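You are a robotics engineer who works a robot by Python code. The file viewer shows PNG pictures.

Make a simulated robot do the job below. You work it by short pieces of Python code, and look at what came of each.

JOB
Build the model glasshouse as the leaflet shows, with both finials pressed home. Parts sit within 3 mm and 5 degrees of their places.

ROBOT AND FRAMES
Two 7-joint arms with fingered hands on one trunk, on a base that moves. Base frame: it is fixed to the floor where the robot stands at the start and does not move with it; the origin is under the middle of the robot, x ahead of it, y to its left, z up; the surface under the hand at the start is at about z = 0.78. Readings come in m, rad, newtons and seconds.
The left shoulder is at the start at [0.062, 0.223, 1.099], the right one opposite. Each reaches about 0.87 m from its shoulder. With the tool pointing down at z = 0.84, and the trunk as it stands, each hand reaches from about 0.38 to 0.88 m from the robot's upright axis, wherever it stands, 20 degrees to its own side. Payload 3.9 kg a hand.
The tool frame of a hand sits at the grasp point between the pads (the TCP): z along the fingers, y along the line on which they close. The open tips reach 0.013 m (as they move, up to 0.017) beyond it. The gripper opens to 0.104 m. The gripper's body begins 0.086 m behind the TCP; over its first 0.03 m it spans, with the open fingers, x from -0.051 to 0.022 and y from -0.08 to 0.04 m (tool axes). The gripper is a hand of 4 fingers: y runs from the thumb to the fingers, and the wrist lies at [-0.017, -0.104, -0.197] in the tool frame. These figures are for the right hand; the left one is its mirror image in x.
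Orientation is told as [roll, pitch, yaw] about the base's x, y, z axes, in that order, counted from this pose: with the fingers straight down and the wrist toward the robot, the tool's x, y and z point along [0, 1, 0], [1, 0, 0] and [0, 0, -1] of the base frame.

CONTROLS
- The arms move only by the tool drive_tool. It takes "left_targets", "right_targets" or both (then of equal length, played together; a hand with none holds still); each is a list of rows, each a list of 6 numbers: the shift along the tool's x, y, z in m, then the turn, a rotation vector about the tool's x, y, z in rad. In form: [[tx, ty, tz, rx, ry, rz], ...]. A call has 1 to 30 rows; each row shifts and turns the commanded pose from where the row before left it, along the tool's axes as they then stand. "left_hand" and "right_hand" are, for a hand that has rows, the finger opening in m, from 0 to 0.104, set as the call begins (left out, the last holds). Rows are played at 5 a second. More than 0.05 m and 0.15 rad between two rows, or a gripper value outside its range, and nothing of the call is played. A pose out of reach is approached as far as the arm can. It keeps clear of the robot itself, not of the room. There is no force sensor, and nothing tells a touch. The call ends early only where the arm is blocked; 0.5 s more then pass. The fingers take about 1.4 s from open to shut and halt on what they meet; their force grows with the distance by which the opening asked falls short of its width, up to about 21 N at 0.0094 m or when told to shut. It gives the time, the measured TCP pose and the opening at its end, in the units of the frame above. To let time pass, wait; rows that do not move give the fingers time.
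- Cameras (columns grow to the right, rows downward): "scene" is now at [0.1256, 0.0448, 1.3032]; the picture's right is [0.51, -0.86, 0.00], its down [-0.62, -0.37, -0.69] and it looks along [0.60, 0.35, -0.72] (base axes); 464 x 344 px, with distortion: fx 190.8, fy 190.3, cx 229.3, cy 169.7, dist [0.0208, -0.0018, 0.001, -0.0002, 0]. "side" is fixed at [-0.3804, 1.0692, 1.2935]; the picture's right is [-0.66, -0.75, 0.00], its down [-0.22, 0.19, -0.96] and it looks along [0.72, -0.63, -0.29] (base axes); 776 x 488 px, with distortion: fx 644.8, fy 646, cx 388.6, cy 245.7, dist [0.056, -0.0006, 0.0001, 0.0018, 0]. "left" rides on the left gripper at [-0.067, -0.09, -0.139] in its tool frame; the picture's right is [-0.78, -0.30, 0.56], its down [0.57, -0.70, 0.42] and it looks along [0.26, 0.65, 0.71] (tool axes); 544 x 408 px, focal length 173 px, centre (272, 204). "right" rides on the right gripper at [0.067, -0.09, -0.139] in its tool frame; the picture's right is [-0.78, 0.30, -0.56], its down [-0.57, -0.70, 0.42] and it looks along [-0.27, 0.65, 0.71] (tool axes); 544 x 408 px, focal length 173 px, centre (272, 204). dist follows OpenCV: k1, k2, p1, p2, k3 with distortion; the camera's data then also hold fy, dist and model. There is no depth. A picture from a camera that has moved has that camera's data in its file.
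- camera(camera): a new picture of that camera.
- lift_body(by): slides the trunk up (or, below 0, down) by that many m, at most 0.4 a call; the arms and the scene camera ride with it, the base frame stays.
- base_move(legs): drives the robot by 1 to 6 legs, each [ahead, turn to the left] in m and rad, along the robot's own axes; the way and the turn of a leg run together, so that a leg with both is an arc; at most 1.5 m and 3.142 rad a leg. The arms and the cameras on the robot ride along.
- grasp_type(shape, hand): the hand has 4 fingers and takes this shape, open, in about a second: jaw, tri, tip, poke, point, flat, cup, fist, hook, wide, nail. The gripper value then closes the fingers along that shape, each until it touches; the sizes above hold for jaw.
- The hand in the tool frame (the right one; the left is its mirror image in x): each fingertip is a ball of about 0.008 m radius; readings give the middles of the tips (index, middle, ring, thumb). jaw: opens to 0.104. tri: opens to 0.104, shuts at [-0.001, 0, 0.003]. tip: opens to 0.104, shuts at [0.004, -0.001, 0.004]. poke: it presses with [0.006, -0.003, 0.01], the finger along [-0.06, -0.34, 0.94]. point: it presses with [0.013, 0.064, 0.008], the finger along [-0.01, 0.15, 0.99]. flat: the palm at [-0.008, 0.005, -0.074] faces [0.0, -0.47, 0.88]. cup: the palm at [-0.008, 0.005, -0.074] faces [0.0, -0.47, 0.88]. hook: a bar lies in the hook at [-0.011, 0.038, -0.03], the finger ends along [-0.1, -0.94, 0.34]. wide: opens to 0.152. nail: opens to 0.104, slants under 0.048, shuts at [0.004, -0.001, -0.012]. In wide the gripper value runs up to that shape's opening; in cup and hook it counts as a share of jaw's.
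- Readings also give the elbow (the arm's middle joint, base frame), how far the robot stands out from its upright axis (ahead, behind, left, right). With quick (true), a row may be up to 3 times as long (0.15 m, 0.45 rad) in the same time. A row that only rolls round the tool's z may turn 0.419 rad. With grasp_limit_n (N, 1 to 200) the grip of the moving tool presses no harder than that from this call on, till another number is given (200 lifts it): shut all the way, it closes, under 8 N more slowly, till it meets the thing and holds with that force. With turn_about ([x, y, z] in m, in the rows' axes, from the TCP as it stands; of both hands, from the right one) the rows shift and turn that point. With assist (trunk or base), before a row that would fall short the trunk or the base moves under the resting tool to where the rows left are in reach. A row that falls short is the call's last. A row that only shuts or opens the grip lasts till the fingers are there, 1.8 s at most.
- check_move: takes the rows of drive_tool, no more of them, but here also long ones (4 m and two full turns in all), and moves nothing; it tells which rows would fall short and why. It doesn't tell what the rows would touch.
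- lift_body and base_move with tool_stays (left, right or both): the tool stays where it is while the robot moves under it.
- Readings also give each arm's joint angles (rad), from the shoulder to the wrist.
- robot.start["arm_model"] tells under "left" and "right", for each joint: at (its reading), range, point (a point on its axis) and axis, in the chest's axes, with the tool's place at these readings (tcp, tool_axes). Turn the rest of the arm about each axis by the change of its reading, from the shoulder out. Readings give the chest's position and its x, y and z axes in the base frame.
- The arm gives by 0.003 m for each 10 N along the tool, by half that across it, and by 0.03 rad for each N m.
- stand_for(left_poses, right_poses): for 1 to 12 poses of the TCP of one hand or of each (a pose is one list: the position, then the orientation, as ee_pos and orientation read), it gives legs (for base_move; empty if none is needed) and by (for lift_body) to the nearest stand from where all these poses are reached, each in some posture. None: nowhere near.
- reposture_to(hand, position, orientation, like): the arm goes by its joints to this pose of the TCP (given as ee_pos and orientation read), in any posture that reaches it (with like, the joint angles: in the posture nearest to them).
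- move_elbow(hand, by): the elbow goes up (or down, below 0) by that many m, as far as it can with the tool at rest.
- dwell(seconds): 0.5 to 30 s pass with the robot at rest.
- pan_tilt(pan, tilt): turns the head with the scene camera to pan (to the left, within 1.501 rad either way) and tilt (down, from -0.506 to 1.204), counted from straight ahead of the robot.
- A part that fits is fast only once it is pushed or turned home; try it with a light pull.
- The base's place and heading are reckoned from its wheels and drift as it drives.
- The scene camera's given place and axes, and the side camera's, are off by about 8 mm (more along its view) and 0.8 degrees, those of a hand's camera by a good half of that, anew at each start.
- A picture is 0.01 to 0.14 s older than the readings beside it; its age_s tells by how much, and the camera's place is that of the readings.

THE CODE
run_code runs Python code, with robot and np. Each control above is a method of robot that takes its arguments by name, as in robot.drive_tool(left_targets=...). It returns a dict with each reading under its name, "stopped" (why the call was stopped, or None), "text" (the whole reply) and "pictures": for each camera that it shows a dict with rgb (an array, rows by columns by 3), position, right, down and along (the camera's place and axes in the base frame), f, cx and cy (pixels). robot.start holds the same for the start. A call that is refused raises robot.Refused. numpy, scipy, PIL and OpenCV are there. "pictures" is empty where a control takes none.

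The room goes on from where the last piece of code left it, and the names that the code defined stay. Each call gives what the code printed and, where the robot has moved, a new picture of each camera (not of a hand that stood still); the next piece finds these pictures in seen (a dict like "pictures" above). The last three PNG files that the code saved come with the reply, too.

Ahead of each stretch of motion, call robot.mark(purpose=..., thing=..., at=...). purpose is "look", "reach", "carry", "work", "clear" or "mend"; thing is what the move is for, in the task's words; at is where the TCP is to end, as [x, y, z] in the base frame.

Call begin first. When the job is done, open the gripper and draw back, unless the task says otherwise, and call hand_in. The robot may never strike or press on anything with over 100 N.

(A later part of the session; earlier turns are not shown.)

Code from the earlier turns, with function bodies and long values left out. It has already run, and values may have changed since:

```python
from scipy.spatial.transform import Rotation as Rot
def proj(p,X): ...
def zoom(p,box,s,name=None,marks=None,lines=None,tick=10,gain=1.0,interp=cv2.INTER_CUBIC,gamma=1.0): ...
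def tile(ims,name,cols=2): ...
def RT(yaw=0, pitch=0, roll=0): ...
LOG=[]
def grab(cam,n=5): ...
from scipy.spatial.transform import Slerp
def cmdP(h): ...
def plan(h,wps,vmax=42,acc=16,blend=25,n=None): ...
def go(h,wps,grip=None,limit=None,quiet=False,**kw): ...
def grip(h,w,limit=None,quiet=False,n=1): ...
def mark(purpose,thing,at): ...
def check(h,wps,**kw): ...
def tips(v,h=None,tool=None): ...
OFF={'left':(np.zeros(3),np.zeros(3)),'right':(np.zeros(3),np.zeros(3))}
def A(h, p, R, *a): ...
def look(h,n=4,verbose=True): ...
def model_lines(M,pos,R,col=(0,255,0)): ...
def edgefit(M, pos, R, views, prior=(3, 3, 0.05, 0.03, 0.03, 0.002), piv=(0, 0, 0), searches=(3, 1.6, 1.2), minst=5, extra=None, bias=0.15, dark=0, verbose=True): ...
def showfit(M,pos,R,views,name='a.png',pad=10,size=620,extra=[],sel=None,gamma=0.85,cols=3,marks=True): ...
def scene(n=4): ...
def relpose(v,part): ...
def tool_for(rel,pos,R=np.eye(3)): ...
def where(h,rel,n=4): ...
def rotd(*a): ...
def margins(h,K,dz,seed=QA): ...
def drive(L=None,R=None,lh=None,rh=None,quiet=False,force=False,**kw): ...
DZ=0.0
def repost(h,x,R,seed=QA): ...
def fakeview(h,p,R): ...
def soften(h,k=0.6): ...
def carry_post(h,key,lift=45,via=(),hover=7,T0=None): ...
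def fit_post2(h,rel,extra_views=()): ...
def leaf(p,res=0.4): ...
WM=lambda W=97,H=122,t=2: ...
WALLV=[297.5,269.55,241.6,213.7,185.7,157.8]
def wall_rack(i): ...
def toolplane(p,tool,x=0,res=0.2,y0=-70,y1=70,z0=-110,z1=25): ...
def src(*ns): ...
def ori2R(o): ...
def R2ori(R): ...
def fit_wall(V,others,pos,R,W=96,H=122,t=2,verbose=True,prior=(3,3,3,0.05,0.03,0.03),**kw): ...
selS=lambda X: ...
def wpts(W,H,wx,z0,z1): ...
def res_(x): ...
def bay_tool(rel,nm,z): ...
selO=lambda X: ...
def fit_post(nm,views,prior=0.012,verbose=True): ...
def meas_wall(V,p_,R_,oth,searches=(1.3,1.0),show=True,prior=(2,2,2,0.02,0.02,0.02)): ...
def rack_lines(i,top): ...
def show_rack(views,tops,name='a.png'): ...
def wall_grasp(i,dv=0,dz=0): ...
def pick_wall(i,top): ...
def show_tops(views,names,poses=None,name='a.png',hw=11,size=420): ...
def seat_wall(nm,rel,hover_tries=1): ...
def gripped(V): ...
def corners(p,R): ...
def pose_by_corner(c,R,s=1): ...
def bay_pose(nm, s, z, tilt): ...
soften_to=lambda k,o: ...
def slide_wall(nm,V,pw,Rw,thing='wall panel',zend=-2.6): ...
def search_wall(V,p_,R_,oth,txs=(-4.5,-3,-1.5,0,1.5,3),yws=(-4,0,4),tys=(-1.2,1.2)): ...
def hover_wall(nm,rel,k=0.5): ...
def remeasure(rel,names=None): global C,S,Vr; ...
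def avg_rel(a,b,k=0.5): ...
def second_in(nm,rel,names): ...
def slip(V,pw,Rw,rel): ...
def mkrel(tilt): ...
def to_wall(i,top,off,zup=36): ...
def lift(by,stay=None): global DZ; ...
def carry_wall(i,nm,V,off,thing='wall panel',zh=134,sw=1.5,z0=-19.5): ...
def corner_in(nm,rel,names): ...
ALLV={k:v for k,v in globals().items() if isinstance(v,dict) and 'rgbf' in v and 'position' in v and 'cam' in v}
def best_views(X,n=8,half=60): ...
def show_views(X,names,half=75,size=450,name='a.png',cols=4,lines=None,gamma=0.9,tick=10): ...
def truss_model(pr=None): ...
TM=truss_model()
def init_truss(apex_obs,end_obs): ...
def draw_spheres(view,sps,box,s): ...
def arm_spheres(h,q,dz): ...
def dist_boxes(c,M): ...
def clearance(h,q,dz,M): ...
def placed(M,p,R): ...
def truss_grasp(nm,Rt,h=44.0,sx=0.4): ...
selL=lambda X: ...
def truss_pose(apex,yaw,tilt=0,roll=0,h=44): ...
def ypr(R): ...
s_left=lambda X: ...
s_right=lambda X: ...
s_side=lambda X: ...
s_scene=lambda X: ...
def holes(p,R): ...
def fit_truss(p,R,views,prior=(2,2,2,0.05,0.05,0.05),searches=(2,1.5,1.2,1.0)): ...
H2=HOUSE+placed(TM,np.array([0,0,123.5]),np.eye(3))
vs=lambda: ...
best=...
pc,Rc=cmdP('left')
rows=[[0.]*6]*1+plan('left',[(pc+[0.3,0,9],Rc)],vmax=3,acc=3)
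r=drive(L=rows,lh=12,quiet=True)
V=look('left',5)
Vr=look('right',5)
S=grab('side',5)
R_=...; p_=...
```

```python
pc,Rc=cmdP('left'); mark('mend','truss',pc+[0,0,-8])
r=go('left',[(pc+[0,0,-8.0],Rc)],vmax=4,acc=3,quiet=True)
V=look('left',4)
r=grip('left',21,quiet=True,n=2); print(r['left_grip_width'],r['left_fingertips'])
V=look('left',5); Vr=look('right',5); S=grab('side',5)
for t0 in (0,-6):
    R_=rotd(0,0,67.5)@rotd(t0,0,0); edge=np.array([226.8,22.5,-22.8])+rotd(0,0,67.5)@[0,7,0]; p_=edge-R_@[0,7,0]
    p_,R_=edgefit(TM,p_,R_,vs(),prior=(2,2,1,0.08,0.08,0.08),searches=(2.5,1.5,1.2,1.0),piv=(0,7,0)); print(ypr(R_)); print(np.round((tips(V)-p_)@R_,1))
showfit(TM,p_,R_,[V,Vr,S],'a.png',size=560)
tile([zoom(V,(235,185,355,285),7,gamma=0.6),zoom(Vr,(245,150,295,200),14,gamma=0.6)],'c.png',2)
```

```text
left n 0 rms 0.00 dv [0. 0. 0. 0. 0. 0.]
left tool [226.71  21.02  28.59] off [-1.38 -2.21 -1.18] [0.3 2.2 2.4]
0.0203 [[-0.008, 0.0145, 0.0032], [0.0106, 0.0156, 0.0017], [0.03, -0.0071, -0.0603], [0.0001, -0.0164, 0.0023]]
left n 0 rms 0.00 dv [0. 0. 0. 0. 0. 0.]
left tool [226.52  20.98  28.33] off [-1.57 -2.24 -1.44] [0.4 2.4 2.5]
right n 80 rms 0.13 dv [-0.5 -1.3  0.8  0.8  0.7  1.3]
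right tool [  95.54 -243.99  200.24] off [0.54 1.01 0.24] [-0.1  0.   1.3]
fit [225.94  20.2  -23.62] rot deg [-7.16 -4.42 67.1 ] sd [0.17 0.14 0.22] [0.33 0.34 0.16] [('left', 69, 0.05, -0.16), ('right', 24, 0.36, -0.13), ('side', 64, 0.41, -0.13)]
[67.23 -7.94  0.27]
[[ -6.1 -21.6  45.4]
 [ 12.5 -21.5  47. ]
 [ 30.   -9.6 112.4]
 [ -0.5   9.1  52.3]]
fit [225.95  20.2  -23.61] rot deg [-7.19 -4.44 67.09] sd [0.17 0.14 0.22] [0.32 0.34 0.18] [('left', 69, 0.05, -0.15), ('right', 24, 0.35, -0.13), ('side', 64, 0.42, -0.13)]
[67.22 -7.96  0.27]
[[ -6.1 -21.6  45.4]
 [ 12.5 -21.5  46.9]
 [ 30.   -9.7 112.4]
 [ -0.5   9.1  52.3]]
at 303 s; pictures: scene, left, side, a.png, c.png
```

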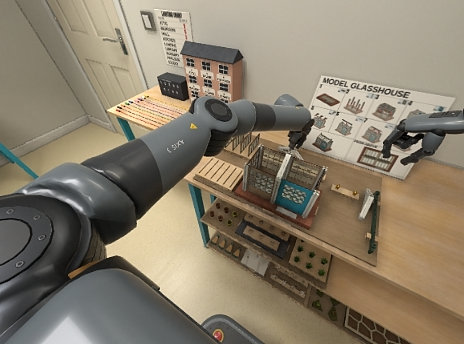

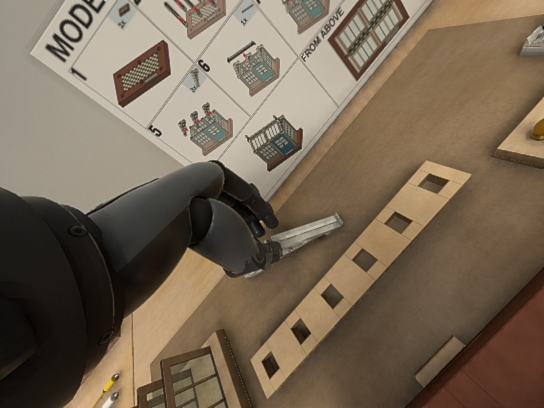

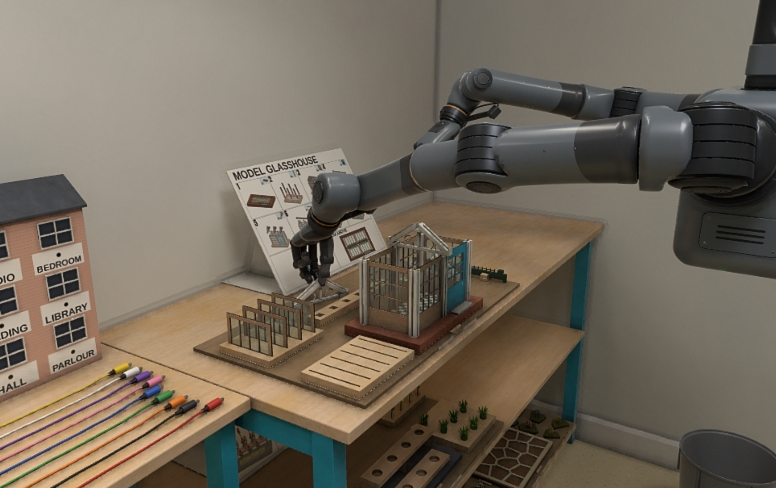

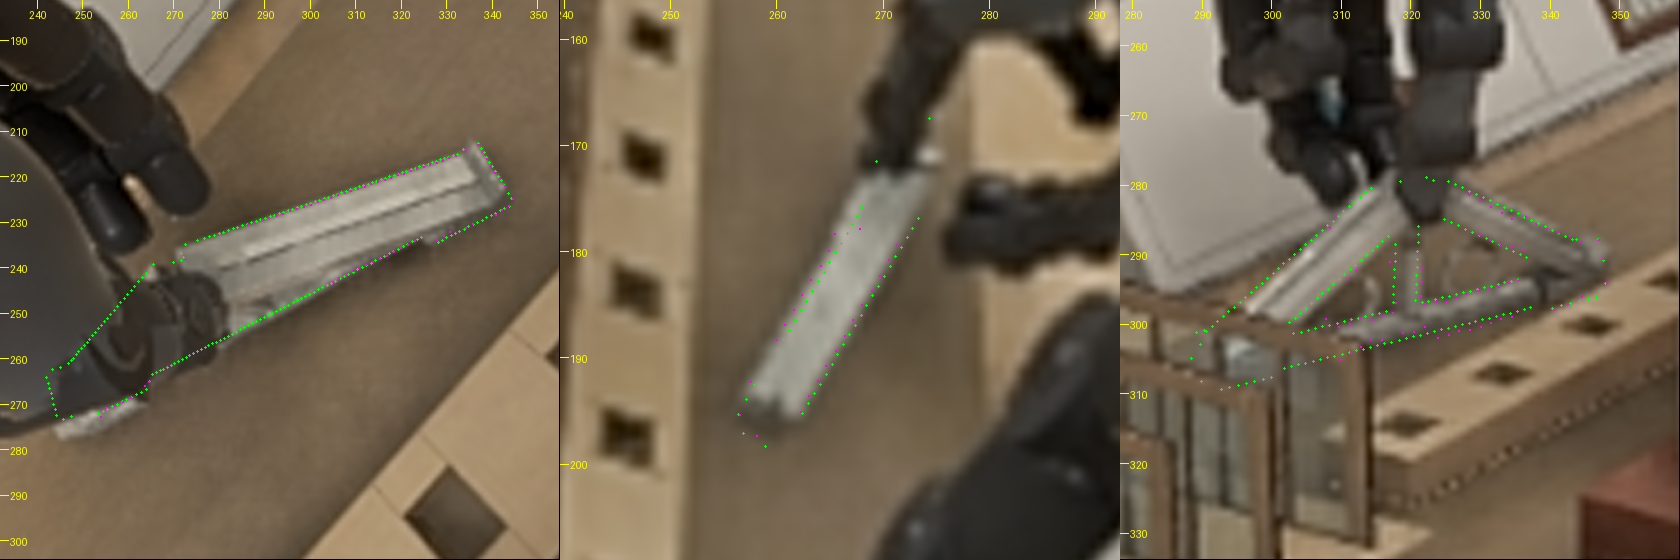

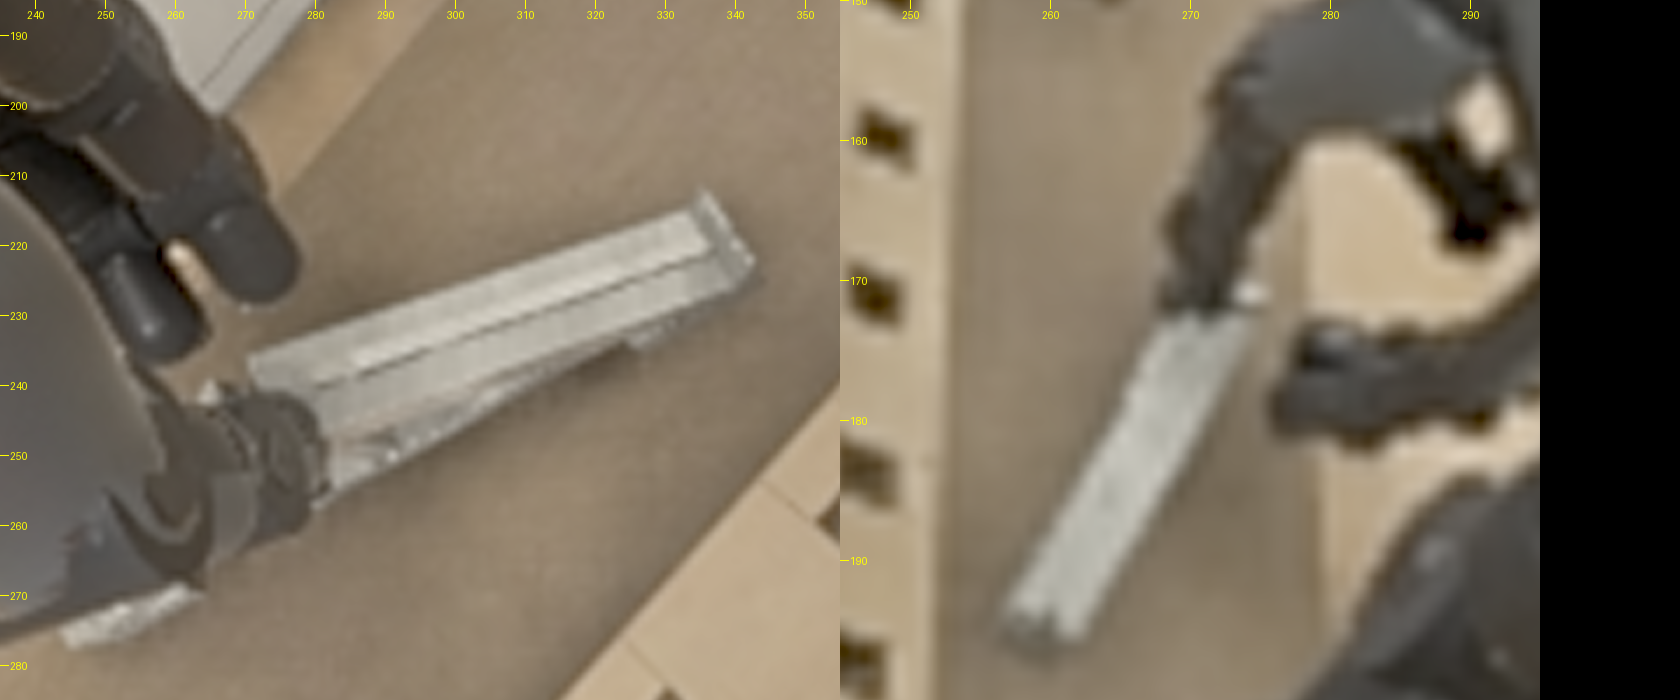

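```python
pc,Rc=cmdP('left'); mark('mend','truss',pc+[0,0,6])
r=go('left',[(pc+[0,0,6.0],Rc)],vmax=3,acc=3,quiet=True)
Vp=V; V=look('left',5); Vr=look('right',5); S=grab('side',5)
tile([zoom(Vp,(235,185,355,285),5,gamma=0.6),zoom(V,(235,185,355,285),5,gamma=0.6),zoom(S,(285,255,355,313),8.6,gamma=0.6)],'c.png',3)
```

```text
left n 0 rms 0.00 dv [0. 0. 0. 0. 0. 0.]
left tool [227.81  22.24  32.08] off [-0.28 -0.99 -3.69] [0.5 2.5 3. ]
right n 79 rms 0.12 dv [-0.6 -1.4  1.   0.2  1.2  2.1]
right tool [  95.79 -243.79  199.98] off [ 0.79  1.21 -0.02] [-0.1  0.2  1.5]
at 304 s; pictures: scene, left, side, c.png
```

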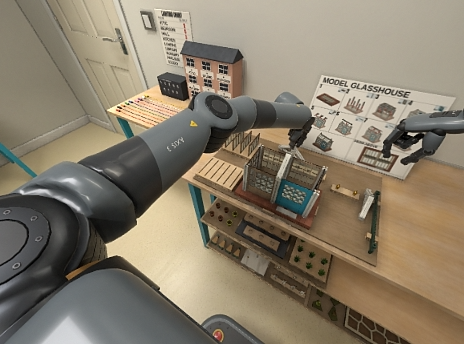

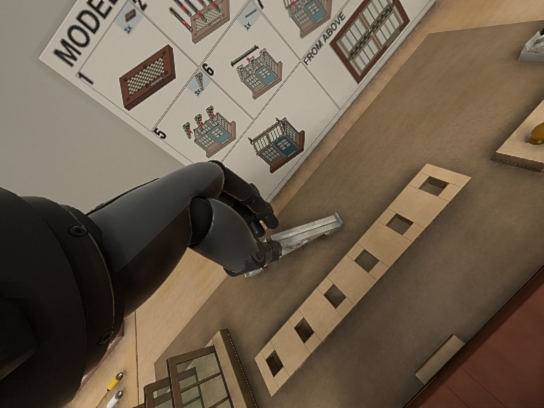

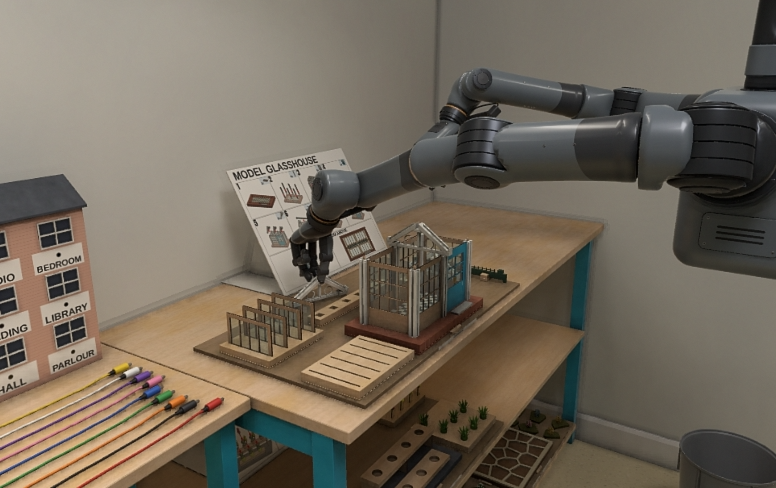

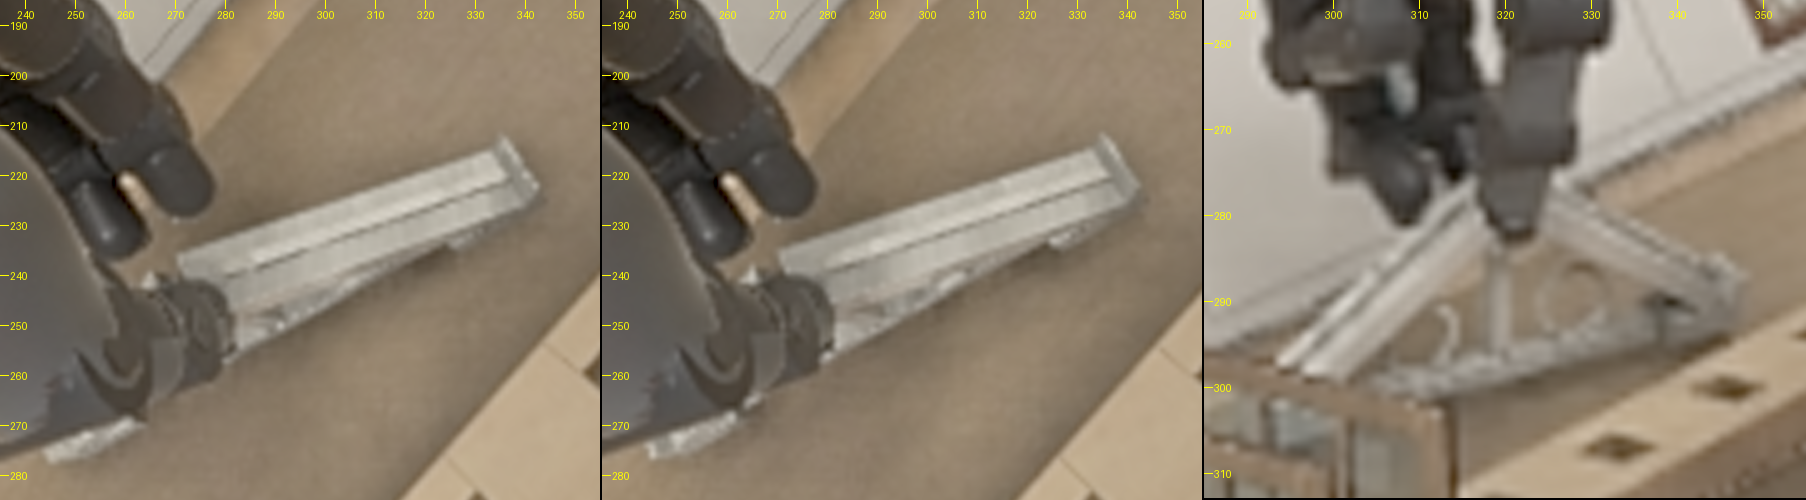

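```python
pc,Rc=cmdP('left'); th=pc+Rc@[0.1,-16.4,2.3]
ax_x=Rc[:,0].copy(); ax_n=np.cross([0,0,1.],ax_x); ax_n/=np.linalg.norm(ax_n); print(np.round(ax_x,3),np.round(ax_n,3))
def about(p,R,piv,axis,deg,d=(0,0,0)):
    dR=Rot.from_rotvec(np.radians(deg)*np.array(axis)/np.linalg.norm(axis)).as_matrix(); return piv+dR@(p-piv)+np.array(d,float),dR@R
W1=about(pc,Rc,th,ax_x,6,(0,0,-0.5)); print(np.round(W1[1],3))
th1=th+[0,0,-0.5]
K={str(a):about(*W1,th1,ax_n,a) for a in (-25,-12,0,12,25)}
m,Q=margins('left',K,DZ,seed=np.array(LOG[-1]['left_joint angles'])); print(m)
for k,q in zip(K,Q): print('   ',k,np.round(K[k][1][:,2],2),clearance('left',q,DZ,H2))
```

```text
[0.316 0.949 0.001] [-0.949  0.316  0.   ]
[[ 0.316  0.937 -0.147]
 [ 0.949 -0.312  0.05 ]
 [ 0.001 -0.156 -0.988]]
[ 0.4616 -1.     -1.     -1.     -1.    ]
    -25 [-0.02  0.45 -0.89] {'upper': 162, 'fore': 20, 'j6': 49, 'wrist': 71, 'cam': 35}
    -12 [-0.08  0.24 -0.97] {'upper': 172, 'fore': 44, 'j6': 66, 'wrist': 84, 'cam': 53}
    0 [-0.15  0.05 -0.99] {'upper': 170, 'fore': 61, 'j6': 75, 'wrist': 88, 'cam': 48}
    12 [-0.21 -0.14 -0.97] {'upper': 164, 'fore': 74, 'j6': 99, 'wrist': 90, 'cam': 54}
    25 [-0.28 -0.35 -0.9 ] {'upper': 163, 'fore': 82, 'j6': 84, 'wrist': 73, 'cam': 56}
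at 304 s; pictures: none, as the robot has not moved
```

```python
for dp,du in ((0,0),(2,0),(0,-12),(3,-12)):
    W1=about(pc,Rc,th,ax_x,dp,(du,0,-0.5)); th1=th+[du,0,-0.5]
    K={str(a):about(*W1,th1,ax_n,a) for a in (-25,-18,-12,0,8,16,25)}
    m,Q=margins('left',K,DZ,seed=np.array(LOG[-1]['left_joint angles'])); print(dp,du,np.round(m,2),[min(clearance('left',q,DZ,H2).values()) for q in Q])
W1=about(pc,Rc,th,ax_x,0,(0,0,-0.5)); th1=th+[0,0,-0.5]
for a in (-20,16):
    check('left',[W1,about(*W1,th1,ax_n,a/2),about(*W1,th1,ax_n,a)],vmax=16,blend=0)
```

```text
0 0 [ 0.79  0.79  0.77  0.66  0.41 -1.   -1.  ] [5, 19, 32, 45, 56, 53, 59]
2 0 [ 0.71  0.71  0.68  0.5  -1.   -1.   -1.  ] [9, 23, 36, 51, 51, 54, 56]
0 -12 [ 0.87  0.91  0.91  0.83  0.72  0.5  -1.  ] [0, 15, 28, 37, 48, 59, 61]
3 -12 [ 0.82  0.82  0.8   0.7   0.51 -1.   -1.  ] [8, 21, 34, 45, 56, 56, 59]
8 every row is in reach
left fingertips at the last pose, as now bent (base frame): [[0.691, 0.335, 0.839], [0.692, 0.353, 0.846], [0.674, 0.35, 0.912], [0.663, 0.343, 0.844]]
7 every row is in reach
left fingertips at the last pose, as now bent (base frame): [[0.691, 0.334, 0.843], [0.692, 0.352, 0.839], [0.675, 0.389, 0.895], [0.663, 0.343, 0.844]]
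at 304 s; pictures: scene, side
```

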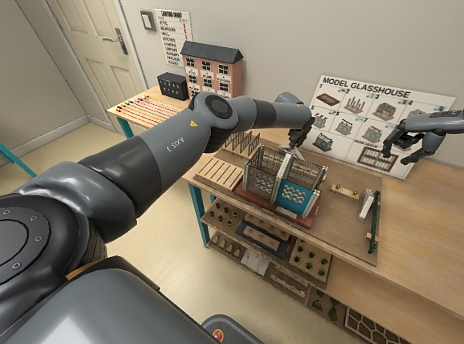

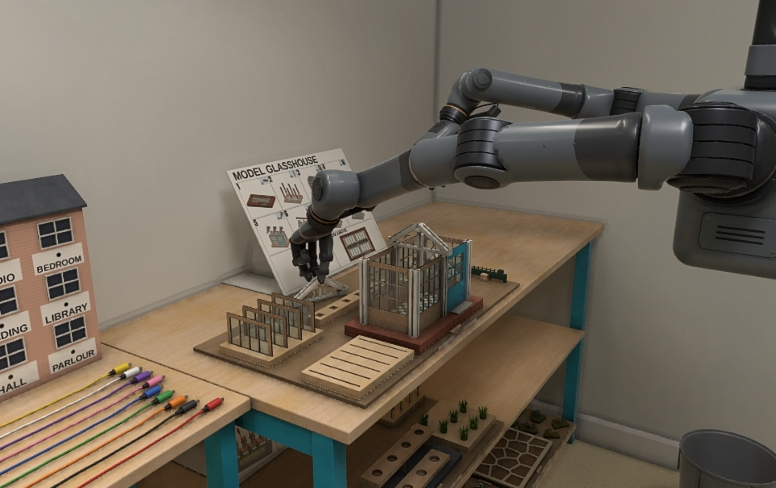

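```python
pc,Rc=cmdP('left'); th=pc+Rc@[0.1,-16.4,2.3]
W0=(pc+[-12,0,-1.0],Rc); th1=th+[-12,0,-1.0]
mark('mend','truss',W0[0])
r=go('left',[W0+(8,),about(*W0,th1,ax_n,9)+(14,),about(*W0,th1,ax_n,18)+(14,)],blend=0,acc=7,quiet=True)
Vp=V; V=look('left',5); Vr=look('right',5); S=grab('side',5); print(V['read']['left_fingertips'])
tile([zoom(Vp,(235,185,355,285),5,gamma=0.6),zoom(V,(235,185,355,285),5,gamma=0.6),zoom(S,(285,255,355,313),8.6,gamma=0.6)],'c.png',3)
print(clearance('left',LOG[-1]['left_joint angles'],DZ,H2))
```

```text
left n 0 rms 0.00 dv [0. 0. 0. 0. 0. 0.]
left tool [214.68  22.58  31.62] off [-1.55 -1.08 -3.11] [1.8 3.6 3.3]
right n 78 rms 0.11 dv [-0.7 -1.5  1.   0.3  1.2  2. ]
right tool [  95.8  -243.59  199.92] off [ 0.8   1.41 -0.08] [-0.1  0.1  1.6]
[[-0.008, 0.0145, 0.0032], [0.0106, 0.0156, 0.0017], [0.03, -0.0071, -0.0603], [-0.0008, -0.0138, 0.0023]]
{'upper': 161, 'fore': 84, 'j6': 94, 'wrist': 88, 'cam': 59}
at 307 s; pictures: scene, left, side, c.png
```

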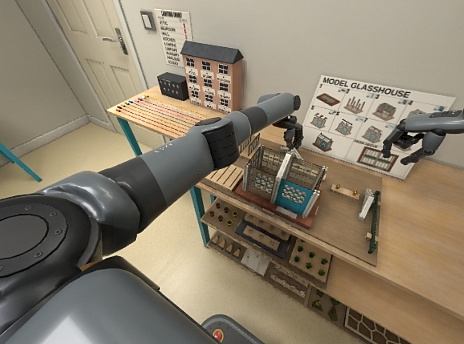

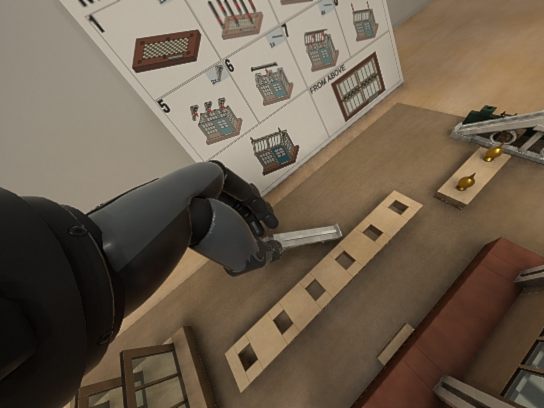

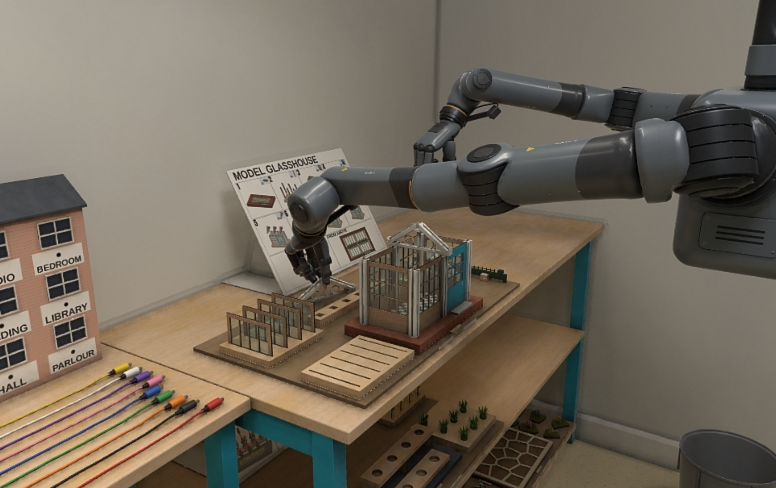

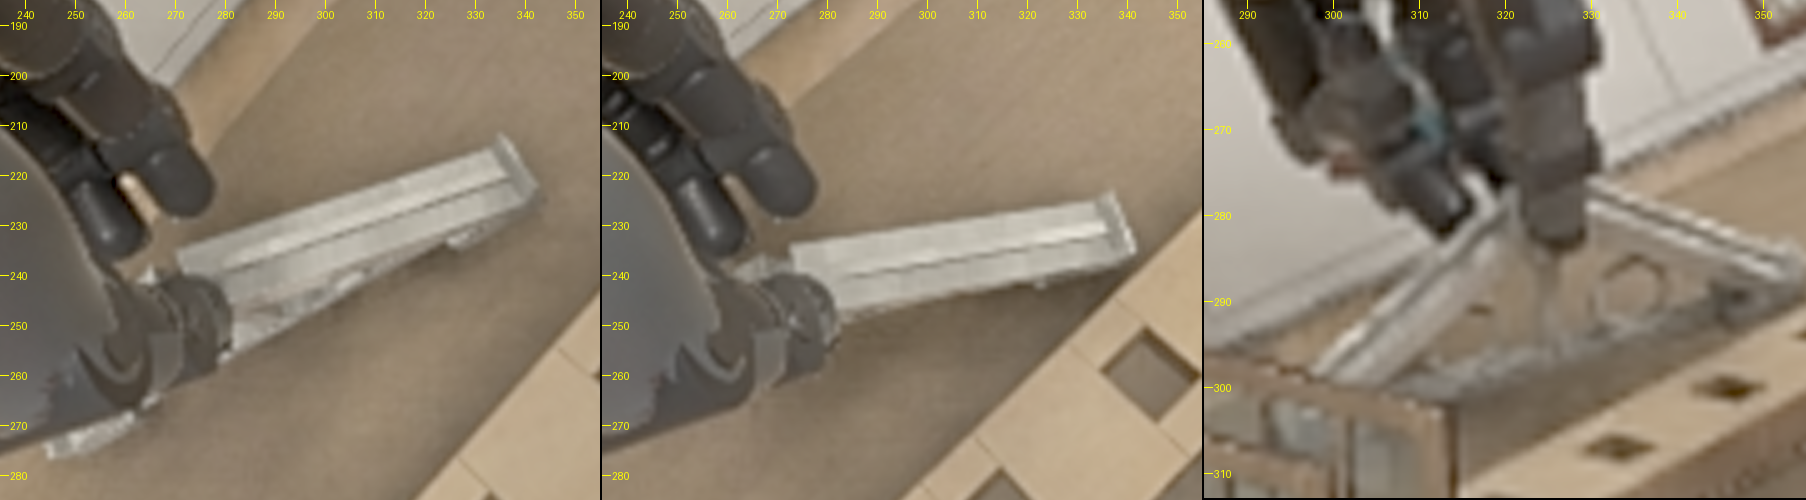

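```python
def multi_fit(M,inits,views,prior,piv,searches=(2.5,1.5,1.2,1.0),top=3):
    out=[]
    for p0,R0i in inits:
        try: p,R=edgefit(M,p0,R0i,views,prior=prior,piv=piv,searches=searches,verbose=False)
        except Exception as ex: continue
        sc=0
        for (pv,X,q,n,sg,w) in edgefit.D:
            if len(X)==0: continue
            e=((proj(pv,X@R.T+p)-q)*n).sum(1); sc+=(w*np.exp(-(e/0.45)**2)).sum()
        out.append((sc,p,R))
    out.sort(key=lambda a:-a[0]); return out[:top]
tp=tips(V); print(np.round(tp,1))
inits=[]
for yw in (55,61,67):
    for tl in (-14,-7):
        for rl in (0,4):
            R_=rotd(0,0,yw)@rotd(tl,0,0)@rotd(0,rl,0); inits.append((tp[3]-R_@[0,8.5,51],R_))
out=multi_fit(TM,inits,vs(),(3,3,2,0.1,0.1,0.1),(0,8,51))
for sc,p_,R_ in out: print(round(sc,1),np.round(p_,1),ypr(R_),np.round((tp-p_)@R_,1)[[0,1,3]].tolist(),np.round(holes(p_,R_),1).tolist())
p_,R_=out[0][1:]; showfit(TM,p_,R_,[V,Vr,S],'a.png',size=560,marks=False,pad=20)
```

```text
[[225.5   9.7  30.3]
 [232.3  26.6  25.9]
 [225.8  68.6  80.1]
 [201.1  25.7  30.4]]
68.6 [215.5  13.1 -15.4] [ 60.5  -14.45   4.97] [[-1.6, -21.4, 41.7], [16.7, -18.0, 39.6], [-0.3, 6.8, 49.2]] [[188.8, -31.8, -11.0], [242.2, 58.0, -19.8]]
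63.1 [216.   13.4 -14.1] [ 59.93 -15.37   2.99] [[-0.5, -21.5, 40.2], [17.7, -17.8, 37.6], [0.7, 6.6, 48.1]] [[189.1, -31.6, -11.5], [242.9, 58.3, -16.8]]
62.1 [218.   13.7 -16.7] [ 59.9  -15.99   4.27] [[-2.9, -21.1, 42.7], [15.3, -17.4, 40.6], [-1.9, 6.9, 51.0]] [[190.8, -31.0, -13.0], [245.1, 58.4, -20.5]]
at 307 s; pictures: a.png
```

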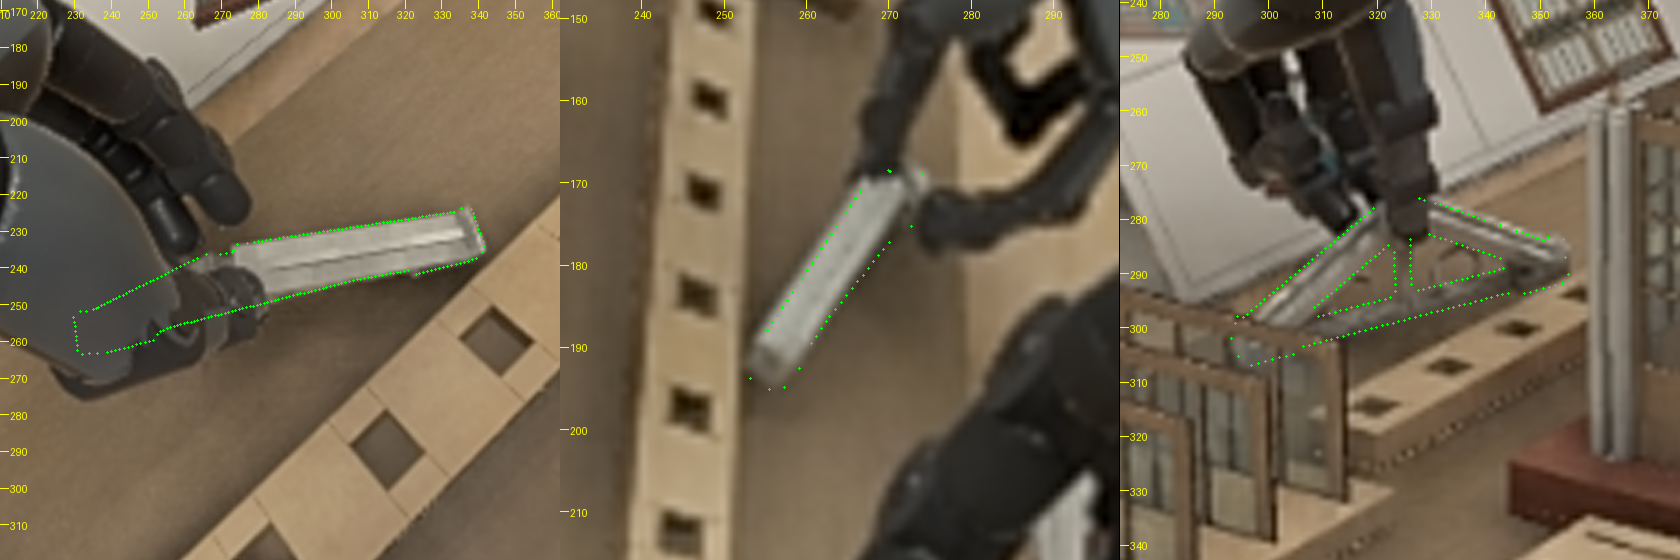

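```python
ALLV['VT6']=V; relT=relpose(V,(p_,R_)); print(np.round(relT[0],1)); print(WALLV)
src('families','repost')
rack=[np.array([[a,b,-7.5] for a,b in ((-80,160),(40,160),(40,310),(-80,310),(-80,160))])]
PT=np.array([-15,232,-7.5])
zoom(S,(270,290,440,410),7,lines=rack+model_lines(TM,PT,np.eye(3)) if False else rack+[(PT+np.array([[-68,0,0],[68,0,0],[0,0,51],[-68,0,0]]),(255,0,0))]).save('a.png')
def RR(phi,yaw=90): return rotd(0,-phi,0)@RT(yaw)
print(np.round(RR(42),2))
RLft=rotd(0,13,0)@RT(-90,4); print(np.round(RLft,2))
K={'up':([215,22,200],RT(-25,0)),'mid':([100,130,205],rotd(0,8,0)@RT(-60)),'over':([-15,232,200],RLft),'down':([-15,232,46],RLft)}
m,Q=margins('left',K,DZ,seed=np.array(LOG[-1]['left_joint angles'])); print(np.round(m,2),[min(clearance('left',q,DZ,H2).values()) for q in Q]); QL=Q[-1]
K={'a':([-40,-100,260],RR(15,80)),'b':([-70,170,230],RR(35)),'hov':([-80,232,62],RR(42)),'grip':([-45,232,25],RR(42)),'pl':([-30,104.8,156],RR(42))}
m,Q=margins('right',K,DZ,seed=np.array(LOG[-1]['right_joint angles'])); print(np.round(m,2),[min(clearance('right',q,DZ,H2).values()) for q in Q]); print(np.round(Q,2))
def arm_gap(ql,qr):
    a=arm_spheres('left',ql,DZ)[0]; b=arm_spheres('right',qr,DZ)[0]
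    return min((np.linalg.norm(c1-c2)-r1-r2,k1,k2) for k1,L1 in a.items() for c1,r1 in L1 for k2,L2 in b.items() for c2,r2 in L2)
print([arm_gap(QL,q) for q in Q])
```

```text
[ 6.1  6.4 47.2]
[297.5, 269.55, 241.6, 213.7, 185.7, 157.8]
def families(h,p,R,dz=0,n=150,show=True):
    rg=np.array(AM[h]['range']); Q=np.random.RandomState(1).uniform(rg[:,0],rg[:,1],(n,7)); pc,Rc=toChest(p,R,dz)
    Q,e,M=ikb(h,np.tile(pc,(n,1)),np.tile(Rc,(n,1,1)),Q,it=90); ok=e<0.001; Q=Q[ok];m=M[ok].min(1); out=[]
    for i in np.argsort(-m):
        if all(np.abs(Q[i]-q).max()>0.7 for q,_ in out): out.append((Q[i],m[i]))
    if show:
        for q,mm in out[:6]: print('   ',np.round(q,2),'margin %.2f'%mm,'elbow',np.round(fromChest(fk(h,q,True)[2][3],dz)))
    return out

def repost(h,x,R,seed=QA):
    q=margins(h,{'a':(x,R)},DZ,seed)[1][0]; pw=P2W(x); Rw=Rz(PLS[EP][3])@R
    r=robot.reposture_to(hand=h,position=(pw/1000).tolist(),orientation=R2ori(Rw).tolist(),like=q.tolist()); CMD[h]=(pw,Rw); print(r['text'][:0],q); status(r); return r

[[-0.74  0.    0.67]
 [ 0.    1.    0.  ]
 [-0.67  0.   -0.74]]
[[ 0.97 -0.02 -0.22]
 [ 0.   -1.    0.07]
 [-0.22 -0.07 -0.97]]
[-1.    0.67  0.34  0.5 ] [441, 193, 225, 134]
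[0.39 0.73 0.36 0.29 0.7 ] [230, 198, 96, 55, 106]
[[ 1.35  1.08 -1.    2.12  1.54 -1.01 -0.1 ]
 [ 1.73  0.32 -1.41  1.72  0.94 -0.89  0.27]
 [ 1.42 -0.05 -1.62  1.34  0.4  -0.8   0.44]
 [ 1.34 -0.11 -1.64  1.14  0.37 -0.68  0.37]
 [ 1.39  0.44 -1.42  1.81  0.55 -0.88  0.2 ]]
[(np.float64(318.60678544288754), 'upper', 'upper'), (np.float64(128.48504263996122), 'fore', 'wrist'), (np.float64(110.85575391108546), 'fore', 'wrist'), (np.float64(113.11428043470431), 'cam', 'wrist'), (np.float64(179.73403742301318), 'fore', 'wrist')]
at 307 s; pictures: a.png
```

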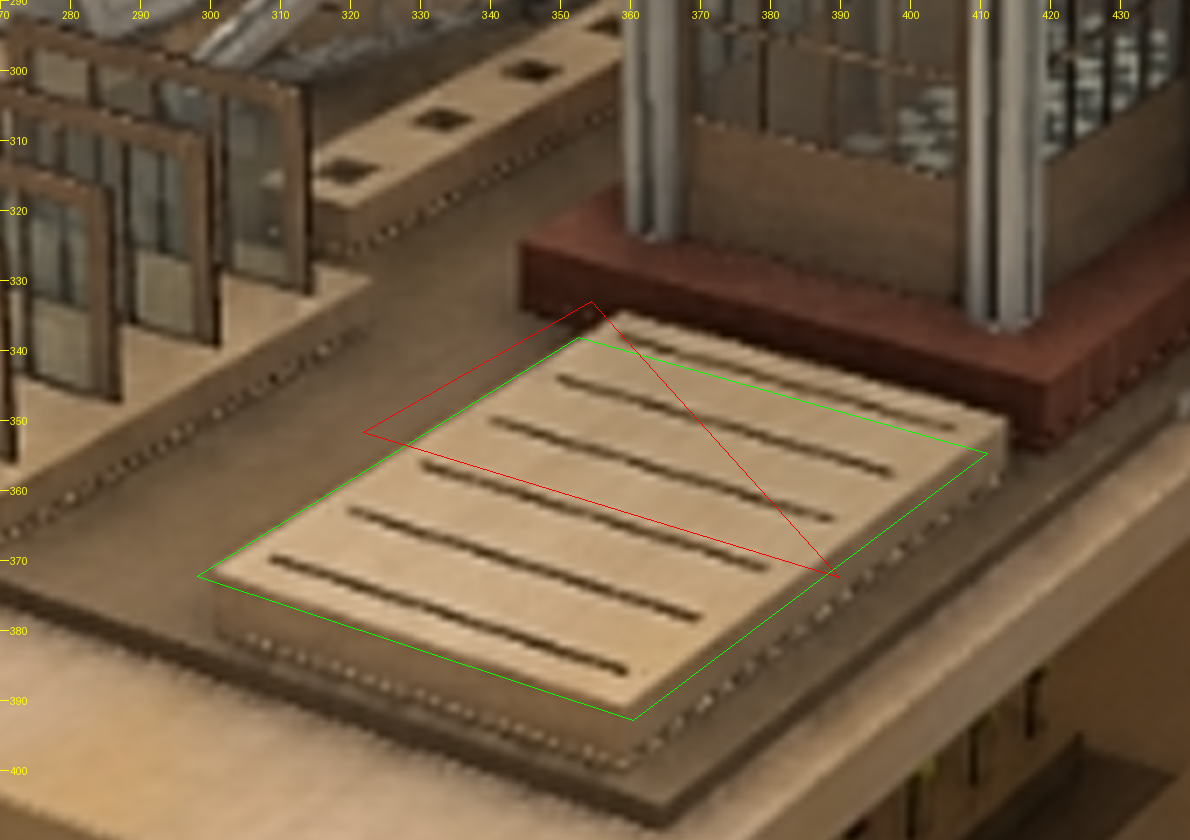

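```python
pc,Rc=cmdP('left')
mark('mend','truss',[-12,228,66])
rows=plan('left',[(pc+[0,0,10],Rc)],n=4)+[[0.]*6]*2
r=drive(L=rows,lh=11,grasp_limit_n=5,quiet=True); print(r['left_grip_width'],r['left_fingertips'])
V=look('left',4); S=grab('side',4); Vr=look('right',4)
tp=tips(V); inits=[]
for yw in (62,68):
    for tl in (-12,-6,0):
        R_=rotd(0,0,yw)@rotd(tl,0,0)@rotd(0,4,0); inits.append((tp[3]-R_@[0,7,50],R_))
out=multi_fit(TM,inits,vs(),(3,3,2,0.1,0.1,0.1),(0,8,51))
for sc,p_,R_ in out: print(round(sc,1),np.round(p_,1),ypr(R_),np.round((tp-p_)@R_,1)[[0,1,3]].tolist())
p_,R_=out[0][1:]; showfit(TM,p_,R_,[V,Vr,S],'a.png',size=560,marks=False,pad=20)
relT=relpose(V,(p_,R_)); Tb=tool_for(relT,[-12,228,12]); print(np.round(Tb[0],1),np.round(Tb[1],2))
```

```text
0.0122 [[-0.0077, 0.0128, 0.0034], [0.0116, 0.0126, 0.0031], [0.0302, -0.0045, -0.0624], [-0.0008, -0.0103, 0.0011]]
left n 0 rms 0.00 dv [0. 0. 0. 0. 0. 0.]
left tool [216.    24.03  40.76] off [-0.23  0.38 -3.97] [1.1 3.9 2.8]
right n 78 rms 0.12 dv [-0.7 -1.4  0.8  0.9  0.8  1.3]
right tool [  95.7  -243.86  200.11] off [0.7  1.14 0.11] [-0.1  0.   1.2]
84.4 [218.1  15.5  -4.6] [ 64.36 -11.16   7.45] [[-5.4, -16.4, 41.1], [13.4, -12.7, 38.5], [-1.6, 6.7, 47.5]]
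73.1 [217.9  19.8  -3.2] [66.49 -9.57  4.83] [[-7.6, -16.8, 39.6], [11.2, -14.0, 35.9], [-2.5, 6.2, 45.3]]
68.0 [214.8  16.5  -5.7] [66.83 -6.55  7.91] [[-6.0, -16.4, 42.9], [12.9, -14.0, 40.1], [-1.0, 6.8, 47.6]]
[-11.1 224.7  58.1] [[ 0.97  0.14 -0.19]
 [ 0.18 -0.96  0.2 ]
 [-0.15 -0.23 -0.96]]
at 309 s; pictures: scene, left, side, a.png
```

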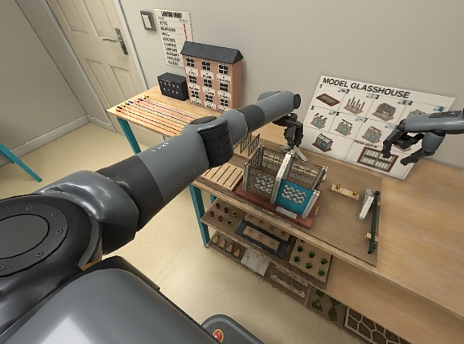

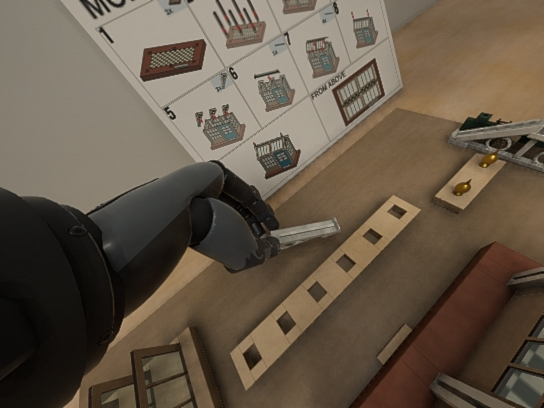

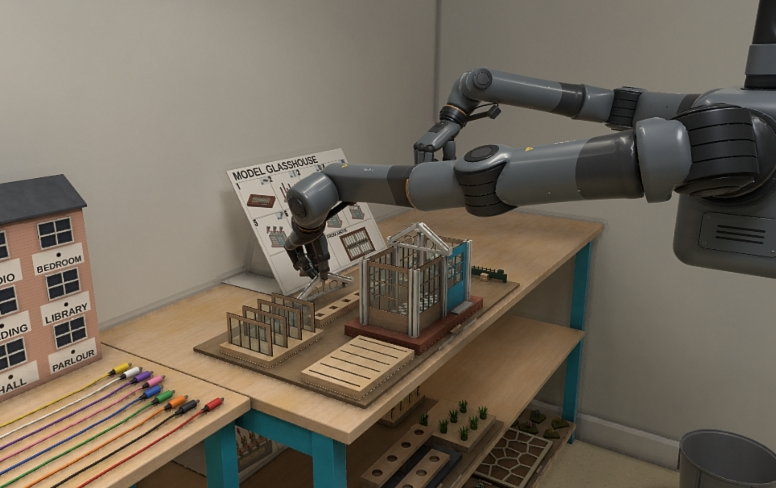

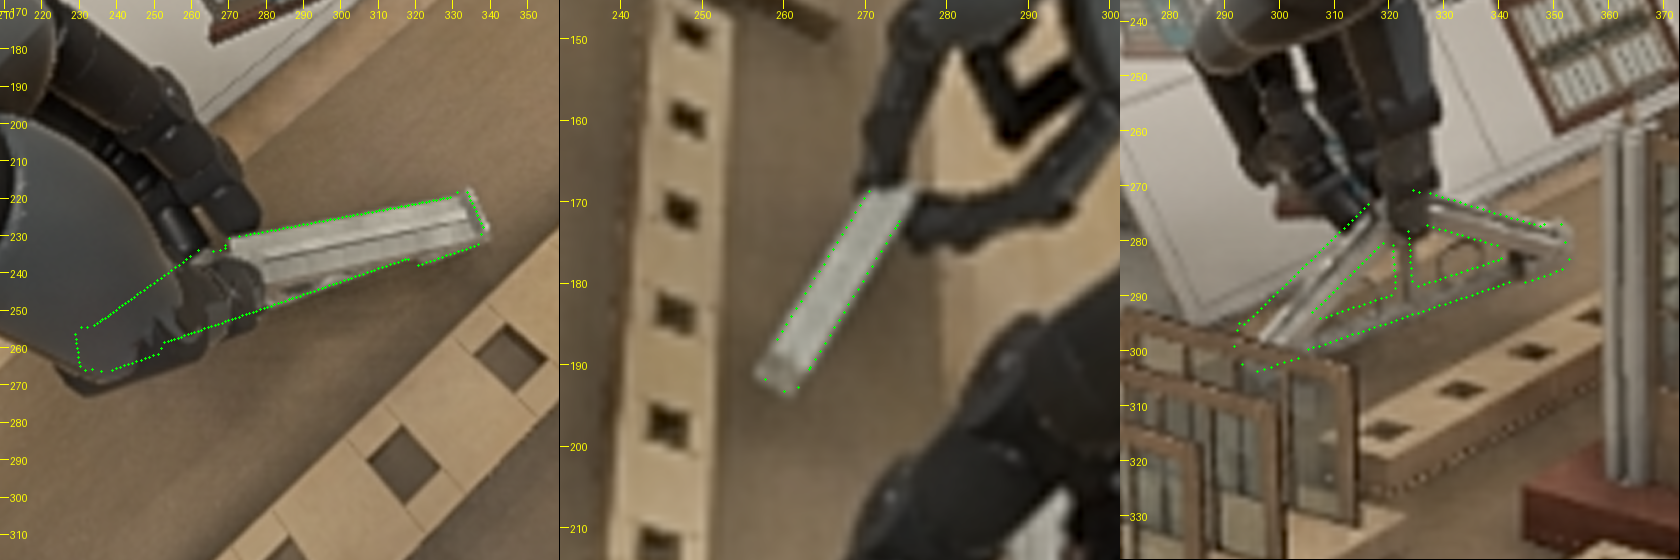

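```python
pc,Rc=cmdP('left')
OFF['left']=(np.array([-0.5,1.5,0.0]),np.array([0.001,0.001,0.002]))
Tb=tool_for(relT,[-12,228,10]); sl=Slerp([0,1],Rot.from_matrix([Rc,Tb[1]]))
W=[(pc+[-6,0,60],sl(0.03).as_matrix(),22),(np.array([170,60,200]),sl(0.3).as_matrix(),32),(np.array([50,205,205]),sl(0.85).as_matrix(),32),A('left',Tb[0]+[0,0,70],Tb[1],28),A('left',*Tb,16)]
m,Q=margins('left',{i:w[:2] for i,w in enumerate(W)},DZ); print(np.round(m,2),[min(clearance('left',q,DZ,H2).values()) for q in Q])
print(np.round(Q,2))
check('left',W,blend=[25,45,40,25]);
```

```text
[0.74 0.78 0.5  0.61 0.7 ] [118, 195, 215, 160, 118]
[[ 1.31  0.58 -1.06  0.77  1.63 -0.95  0.07]
 [ 1.41  0.76 -1.03  0.9   1.8  -1.23 -0.2 ]
 [ 1.39  1.18 -1.17  1.22  2.11 -1.51 -0.84]
 [ 1.2   1.34 -1.17  1.52  2.08 -1.4  -0.97]
 [ 1.07  1.27 -1.15  1.48  2.01 -1.31 -1.01]]
22 every row is in reach
left fingertips at the last pose, as now bent (base frame): [[0.389, 0.453, 0.862], [0.406, 0.46, 0.859], [0.431, 0.476, 0.923], [0.387, 0.475, 0.868]]
at 309 s; pictures: scene, side
```

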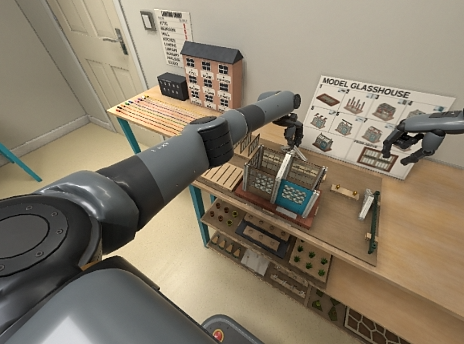

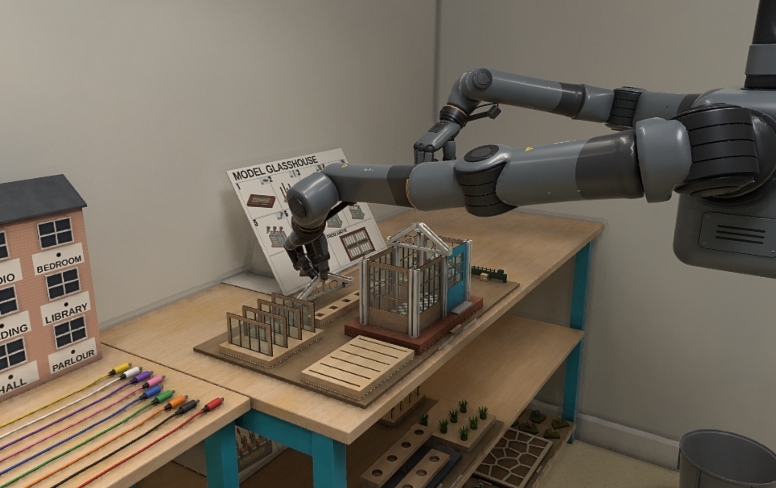

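```python
r=go('left',W,blend=[25,45,40,25],quiet=True)
V,p_,R_=where('left',relT,5); S=grab('side',6); C=scene(6); print(V['read']['left_fingertips'],len(V['ck']))
pa,Ra=fit_truss(p_,R_,[(V,lambda X:X[:,0]<-14),(S,s_side,0.8),(C,s_scene,0.5)],searches=(3,2,1.5,1.0),prior=(3,3,3,0.08,0.08,0.08))
print(np.round((tips(V)-pa)@Ra,1))
showfit(TM,pa,Ra,[V,S,C],'a.png',size=560)
```

```text
left tool [-10.15 223.82  53.6 ] off [ 0.47  0.64 -2.5 ] [-4.1  5.8  3.9]
  part [-11.25 226.91   7.49] [-0.29  0.28  0.11]
[[-0.0078, 0.0137, 0.0033], [0.0111, 0.0132, 0.0038], [0.0302, -0.0066, -0.0538], [0.0004, -0.0137, 0.0025]] 50
fit [-10.32 224.37   7.62] rot deg [-1.57  1.12 -2.06] sd [0.23 0.28 0.15] [0.37 0.22 0.24] [('left', 51, 0.44, -0.22), ('side', 100, 0.32, -0.05), ('scene', 15, 0.62, 0.15)]
  ypr [-2.04 -1.59  1.09] holes [[-62.73, 226.27, 8.62], [42.08, 222.48, 6.62]]
[[ -6.3 -15.9  40.5]
 [ 11.8 -11.1  37.5]
 [ 37.1  -0.3  95.1]
 [ -3.3  11.8  46.9]]
at 314 s; pictures: scene, left, side, a.png
```

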